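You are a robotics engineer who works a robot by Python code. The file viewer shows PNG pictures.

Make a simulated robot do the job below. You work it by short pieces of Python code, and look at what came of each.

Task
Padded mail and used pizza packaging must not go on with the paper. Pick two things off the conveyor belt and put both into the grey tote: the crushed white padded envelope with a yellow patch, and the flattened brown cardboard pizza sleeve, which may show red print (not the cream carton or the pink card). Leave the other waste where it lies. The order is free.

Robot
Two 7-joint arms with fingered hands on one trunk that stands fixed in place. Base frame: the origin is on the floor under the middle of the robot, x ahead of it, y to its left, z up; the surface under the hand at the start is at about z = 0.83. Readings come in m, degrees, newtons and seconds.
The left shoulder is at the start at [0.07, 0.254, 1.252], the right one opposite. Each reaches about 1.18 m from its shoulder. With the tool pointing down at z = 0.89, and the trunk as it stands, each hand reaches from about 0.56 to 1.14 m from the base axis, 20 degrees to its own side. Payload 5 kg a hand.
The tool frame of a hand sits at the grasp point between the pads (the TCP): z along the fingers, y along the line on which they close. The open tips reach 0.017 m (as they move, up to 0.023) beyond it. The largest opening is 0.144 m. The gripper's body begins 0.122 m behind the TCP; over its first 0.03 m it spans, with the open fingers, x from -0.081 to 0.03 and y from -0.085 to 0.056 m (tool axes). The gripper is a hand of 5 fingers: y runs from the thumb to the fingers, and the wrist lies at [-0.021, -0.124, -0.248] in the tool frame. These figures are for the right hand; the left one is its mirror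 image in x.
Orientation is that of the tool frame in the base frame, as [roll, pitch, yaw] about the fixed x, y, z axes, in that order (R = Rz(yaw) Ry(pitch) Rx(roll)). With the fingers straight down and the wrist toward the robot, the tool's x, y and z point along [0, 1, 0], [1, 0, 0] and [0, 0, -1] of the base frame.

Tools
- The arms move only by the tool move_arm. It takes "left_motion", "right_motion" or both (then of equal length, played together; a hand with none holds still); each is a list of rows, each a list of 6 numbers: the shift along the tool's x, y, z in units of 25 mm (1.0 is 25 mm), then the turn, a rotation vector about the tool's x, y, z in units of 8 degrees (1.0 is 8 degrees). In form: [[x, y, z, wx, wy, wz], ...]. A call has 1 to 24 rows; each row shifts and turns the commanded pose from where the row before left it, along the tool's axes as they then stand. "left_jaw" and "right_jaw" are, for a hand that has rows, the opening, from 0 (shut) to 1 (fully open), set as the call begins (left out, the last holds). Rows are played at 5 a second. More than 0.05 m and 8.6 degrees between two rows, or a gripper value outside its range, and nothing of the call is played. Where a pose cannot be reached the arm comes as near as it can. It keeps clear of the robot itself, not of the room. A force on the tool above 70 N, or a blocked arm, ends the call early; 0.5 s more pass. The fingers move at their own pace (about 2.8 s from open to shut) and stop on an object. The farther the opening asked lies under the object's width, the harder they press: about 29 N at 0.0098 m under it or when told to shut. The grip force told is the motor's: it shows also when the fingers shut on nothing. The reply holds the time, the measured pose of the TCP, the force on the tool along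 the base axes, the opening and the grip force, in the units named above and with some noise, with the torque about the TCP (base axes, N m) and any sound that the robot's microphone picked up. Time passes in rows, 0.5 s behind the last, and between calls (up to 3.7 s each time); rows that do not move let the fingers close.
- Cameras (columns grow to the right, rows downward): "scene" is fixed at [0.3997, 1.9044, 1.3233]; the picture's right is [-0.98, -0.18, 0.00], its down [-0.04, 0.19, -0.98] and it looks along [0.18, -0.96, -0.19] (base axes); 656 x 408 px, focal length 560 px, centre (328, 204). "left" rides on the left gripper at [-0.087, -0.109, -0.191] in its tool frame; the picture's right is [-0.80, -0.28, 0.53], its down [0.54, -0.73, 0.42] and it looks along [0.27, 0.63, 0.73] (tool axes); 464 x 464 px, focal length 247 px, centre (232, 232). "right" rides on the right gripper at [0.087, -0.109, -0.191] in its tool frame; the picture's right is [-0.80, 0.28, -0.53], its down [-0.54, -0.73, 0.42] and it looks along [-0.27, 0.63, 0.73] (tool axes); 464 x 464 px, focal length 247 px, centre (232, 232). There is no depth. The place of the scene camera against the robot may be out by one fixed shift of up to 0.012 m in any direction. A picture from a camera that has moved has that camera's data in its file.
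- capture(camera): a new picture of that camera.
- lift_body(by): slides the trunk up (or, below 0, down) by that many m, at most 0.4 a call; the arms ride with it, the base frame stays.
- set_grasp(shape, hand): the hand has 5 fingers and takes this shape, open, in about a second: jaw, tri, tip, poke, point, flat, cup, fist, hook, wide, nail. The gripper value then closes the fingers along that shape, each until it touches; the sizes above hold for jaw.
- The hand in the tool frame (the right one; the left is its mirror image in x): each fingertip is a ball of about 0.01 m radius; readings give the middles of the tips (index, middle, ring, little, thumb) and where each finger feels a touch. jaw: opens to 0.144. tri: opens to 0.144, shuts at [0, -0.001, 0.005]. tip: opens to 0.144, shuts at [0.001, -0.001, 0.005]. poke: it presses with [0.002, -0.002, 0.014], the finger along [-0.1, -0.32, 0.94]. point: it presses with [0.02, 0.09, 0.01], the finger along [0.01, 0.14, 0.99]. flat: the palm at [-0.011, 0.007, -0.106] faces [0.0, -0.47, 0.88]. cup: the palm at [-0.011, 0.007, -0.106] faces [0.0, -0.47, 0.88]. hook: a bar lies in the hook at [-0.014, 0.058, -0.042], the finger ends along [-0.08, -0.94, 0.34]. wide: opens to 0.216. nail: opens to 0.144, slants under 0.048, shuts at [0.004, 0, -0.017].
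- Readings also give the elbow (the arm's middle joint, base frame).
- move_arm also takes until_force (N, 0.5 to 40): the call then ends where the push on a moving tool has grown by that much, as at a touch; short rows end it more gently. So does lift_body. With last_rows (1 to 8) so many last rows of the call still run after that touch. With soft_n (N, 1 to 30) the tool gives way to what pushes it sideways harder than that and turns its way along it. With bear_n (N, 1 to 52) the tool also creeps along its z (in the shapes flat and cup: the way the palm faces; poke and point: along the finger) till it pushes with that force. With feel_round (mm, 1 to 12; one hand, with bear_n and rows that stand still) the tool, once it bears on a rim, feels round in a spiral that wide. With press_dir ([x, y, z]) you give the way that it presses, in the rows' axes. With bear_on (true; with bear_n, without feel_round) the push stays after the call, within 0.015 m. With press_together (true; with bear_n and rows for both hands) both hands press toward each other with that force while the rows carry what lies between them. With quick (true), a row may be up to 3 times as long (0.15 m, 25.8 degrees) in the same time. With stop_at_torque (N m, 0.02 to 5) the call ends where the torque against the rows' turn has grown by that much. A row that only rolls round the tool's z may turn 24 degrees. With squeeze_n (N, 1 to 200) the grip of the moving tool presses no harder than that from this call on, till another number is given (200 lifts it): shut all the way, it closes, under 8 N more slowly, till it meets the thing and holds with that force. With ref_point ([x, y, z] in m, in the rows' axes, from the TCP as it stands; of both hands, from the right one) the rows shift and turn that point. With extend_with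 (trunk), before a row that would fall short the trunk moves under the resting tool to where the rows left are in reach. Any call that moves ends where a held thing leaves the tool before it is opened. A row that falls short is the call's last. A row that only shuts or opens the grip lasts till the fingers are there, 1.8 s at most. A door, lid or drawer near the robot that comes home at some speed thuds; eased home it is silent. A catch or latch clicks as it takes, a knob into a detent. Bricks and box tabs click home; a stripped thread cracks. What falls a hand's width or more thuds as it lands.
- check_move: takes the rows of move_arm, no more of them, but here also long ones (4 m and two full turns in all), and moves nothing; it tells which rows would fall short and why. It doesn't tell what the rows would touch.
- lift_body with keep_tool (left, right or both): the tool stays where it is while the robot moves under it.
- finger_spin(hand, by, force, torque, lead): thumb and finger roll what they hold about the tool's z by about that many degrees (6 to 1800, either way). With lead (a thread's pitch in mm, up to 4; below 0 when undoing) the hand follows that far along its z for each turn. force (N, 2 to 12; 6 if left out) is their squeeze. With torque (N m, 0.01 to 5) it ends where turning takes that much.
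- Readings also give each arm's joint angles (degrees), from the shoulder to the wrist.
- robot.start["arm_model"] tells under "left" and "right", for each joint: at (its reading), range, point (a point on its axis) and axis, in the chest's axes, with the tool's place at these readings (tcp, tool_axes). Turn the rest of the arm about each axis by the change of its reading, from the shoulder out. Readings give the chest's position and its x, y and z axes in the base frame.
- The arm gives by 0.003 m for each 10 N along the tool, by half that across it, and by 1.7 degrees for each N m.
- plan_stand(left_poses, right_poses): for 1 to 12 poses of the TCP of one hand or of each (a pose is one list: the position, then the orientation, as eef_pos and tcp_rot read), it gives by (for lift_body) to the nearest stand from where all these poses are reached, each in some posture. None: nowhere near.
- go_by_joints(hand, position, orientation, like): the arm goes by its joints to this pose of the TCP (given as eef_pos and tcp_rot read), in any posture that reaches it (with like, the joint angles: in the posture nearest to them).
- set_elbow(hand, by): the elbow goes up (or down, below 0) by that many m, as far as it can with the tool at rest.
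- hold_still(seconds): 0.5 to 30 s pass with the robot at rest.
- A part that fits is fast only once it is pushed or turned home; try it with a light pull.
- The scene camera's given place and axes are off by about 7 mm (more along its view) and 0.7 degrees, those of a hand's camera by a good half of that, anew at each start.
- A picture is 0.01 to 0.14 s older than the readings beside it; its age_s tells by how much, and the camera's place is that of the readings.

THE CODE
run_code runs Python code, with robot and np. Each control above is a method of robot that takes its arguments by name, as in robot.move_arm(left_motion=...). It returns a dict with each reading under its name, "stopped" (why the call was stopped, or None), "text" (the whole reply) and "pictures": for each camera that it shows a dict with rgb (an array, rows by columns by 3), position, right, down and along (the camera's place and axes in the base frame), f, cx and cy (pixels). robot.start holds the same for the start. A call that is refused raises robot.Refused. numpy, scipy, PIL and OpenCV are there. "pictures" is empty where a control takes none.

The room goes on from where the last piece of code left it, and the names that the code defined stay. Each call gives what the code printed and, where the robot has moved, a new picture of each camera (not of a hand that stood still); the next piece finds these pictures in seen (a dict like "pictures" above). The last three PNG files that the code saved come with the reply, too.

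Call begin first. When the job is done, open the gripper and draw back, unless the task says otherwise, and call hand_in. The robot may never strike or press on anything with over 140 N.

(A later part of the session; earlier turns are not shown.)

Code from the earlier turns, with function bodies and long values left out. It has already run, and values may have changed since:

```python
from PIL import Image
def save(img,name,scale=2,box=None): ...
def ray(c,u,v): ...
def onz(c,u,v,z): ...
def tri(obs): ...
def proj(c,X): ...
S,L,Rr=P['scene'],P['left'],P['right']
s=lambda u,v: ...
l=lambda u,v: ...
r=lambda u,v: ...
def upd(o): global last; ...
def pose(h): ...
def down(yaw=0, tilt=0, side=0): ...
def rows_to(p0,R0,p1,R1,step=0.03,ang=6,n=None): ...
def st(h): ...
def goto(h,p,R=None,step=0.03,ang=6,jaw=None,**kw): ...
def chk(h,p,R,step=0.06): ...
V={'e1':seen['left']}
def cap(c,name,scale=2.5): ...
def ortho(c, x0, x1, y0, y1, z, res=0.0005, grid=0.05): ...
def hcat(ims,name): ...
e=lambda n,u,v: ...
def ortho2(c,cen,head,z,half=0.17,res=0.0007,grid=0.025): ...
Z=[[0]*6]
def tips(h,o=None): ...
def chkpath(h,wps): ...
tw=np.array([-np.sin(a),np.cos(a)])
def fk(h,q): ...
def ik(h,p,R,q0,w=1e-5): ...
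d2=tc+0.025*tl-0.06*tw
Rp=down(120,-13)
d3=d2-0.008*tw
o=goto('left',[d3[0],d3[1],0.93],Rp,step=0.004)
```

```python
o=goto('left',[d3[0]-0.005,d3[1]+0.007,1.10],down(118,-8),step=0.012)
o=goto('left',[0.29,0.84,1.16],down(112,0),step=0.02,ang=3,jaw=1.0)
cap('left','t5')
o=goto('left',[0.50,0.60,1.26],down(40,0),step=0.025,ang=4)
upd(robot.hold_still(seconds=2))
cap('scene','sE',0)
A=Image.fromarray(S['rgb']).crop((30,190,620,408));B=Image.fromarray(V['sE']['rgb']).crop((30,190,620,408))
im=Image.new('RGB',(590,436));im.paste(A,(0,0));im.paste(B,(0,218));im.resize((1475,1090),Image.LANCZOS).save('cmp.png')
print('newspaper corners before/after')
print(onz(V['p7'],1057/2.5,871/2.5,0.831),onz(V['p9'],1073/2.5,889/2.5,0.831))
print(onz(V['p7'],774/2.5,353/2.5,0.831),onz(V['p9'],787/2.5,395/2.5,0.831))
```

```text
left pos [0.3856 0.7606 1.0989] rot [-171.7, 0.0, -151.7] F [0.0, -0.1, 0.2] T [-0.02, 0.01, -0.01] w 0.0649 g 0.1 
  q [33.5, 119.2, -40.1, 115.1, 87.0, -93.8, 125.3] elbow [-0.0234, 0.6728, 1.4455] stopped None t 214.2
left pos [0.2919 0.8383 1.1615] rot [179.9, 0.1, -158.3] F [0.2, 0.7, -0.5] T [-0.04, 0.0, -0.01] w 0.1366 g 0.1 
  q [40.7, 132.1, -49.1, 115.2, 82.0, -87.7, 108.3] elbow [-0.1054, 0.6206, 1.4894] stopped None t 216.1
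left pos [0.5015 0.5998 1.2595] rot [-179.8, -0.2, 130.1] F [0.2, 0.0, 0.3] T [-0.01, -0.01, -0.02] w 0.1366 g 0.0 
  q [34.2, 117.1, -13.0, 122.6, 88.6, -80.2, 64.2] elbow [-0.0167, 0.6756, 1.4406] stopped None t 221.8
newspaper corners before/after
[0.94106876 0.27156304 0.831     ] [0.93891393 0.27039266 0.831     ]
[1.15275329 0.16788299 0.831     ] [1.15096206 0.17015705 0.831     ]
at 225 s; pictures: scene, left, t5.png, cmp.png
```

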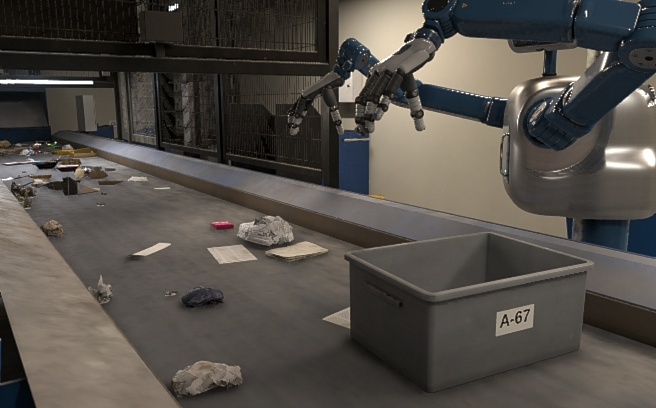

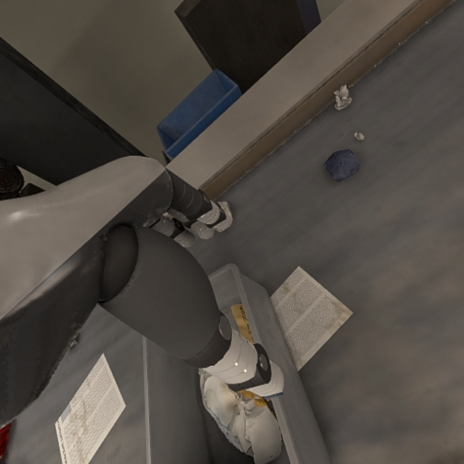

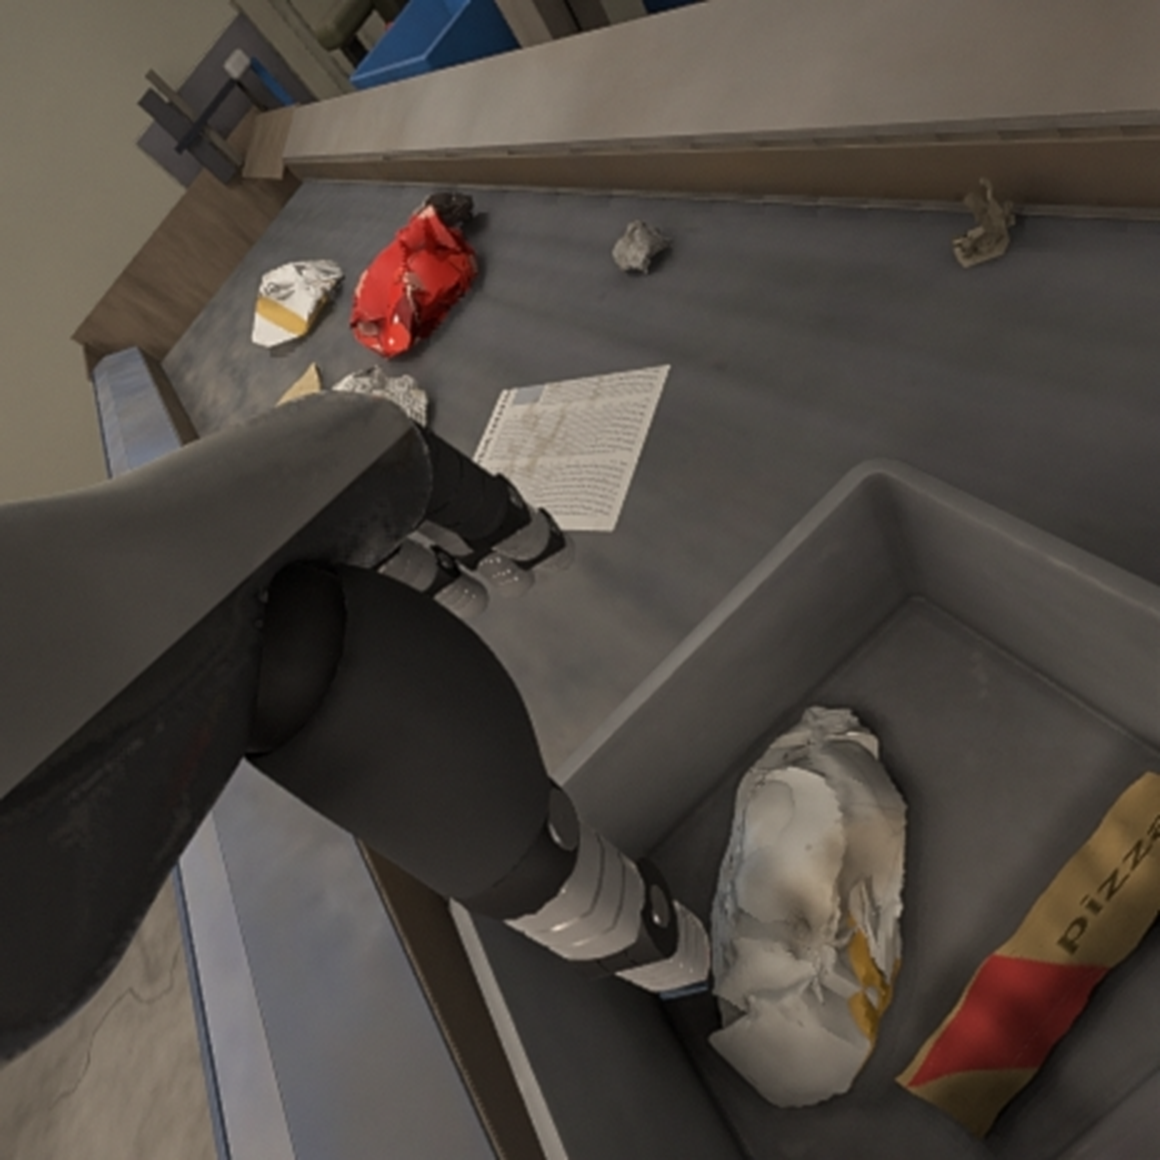

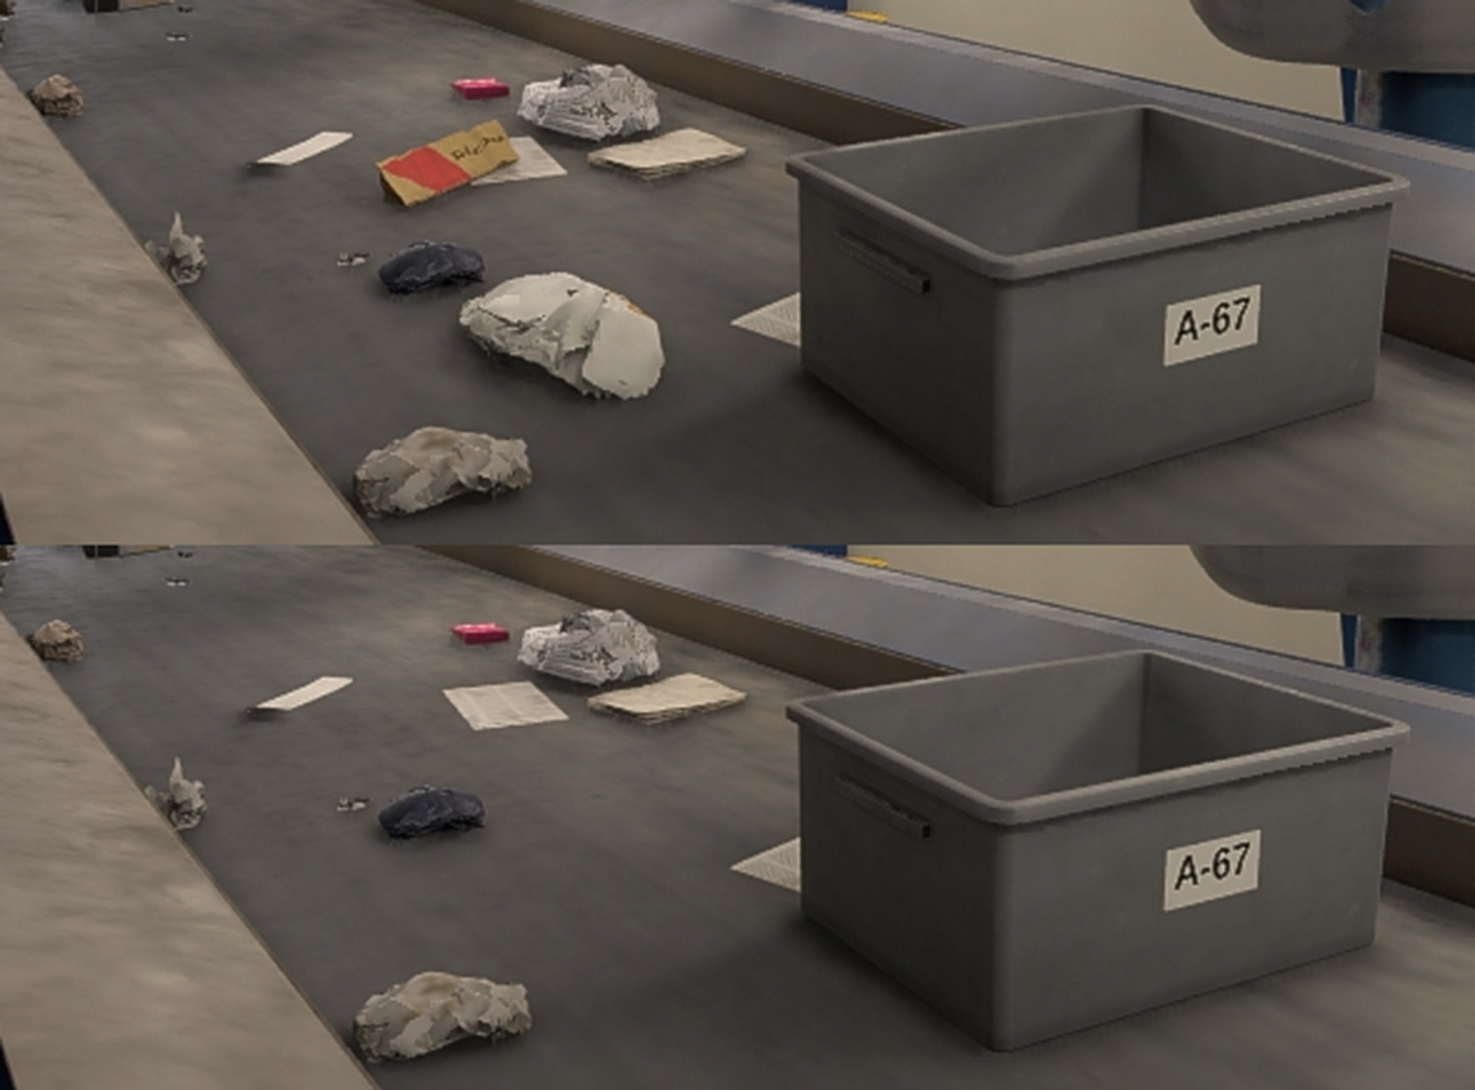

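Request:
hand_in()

```text
Handed in.
```

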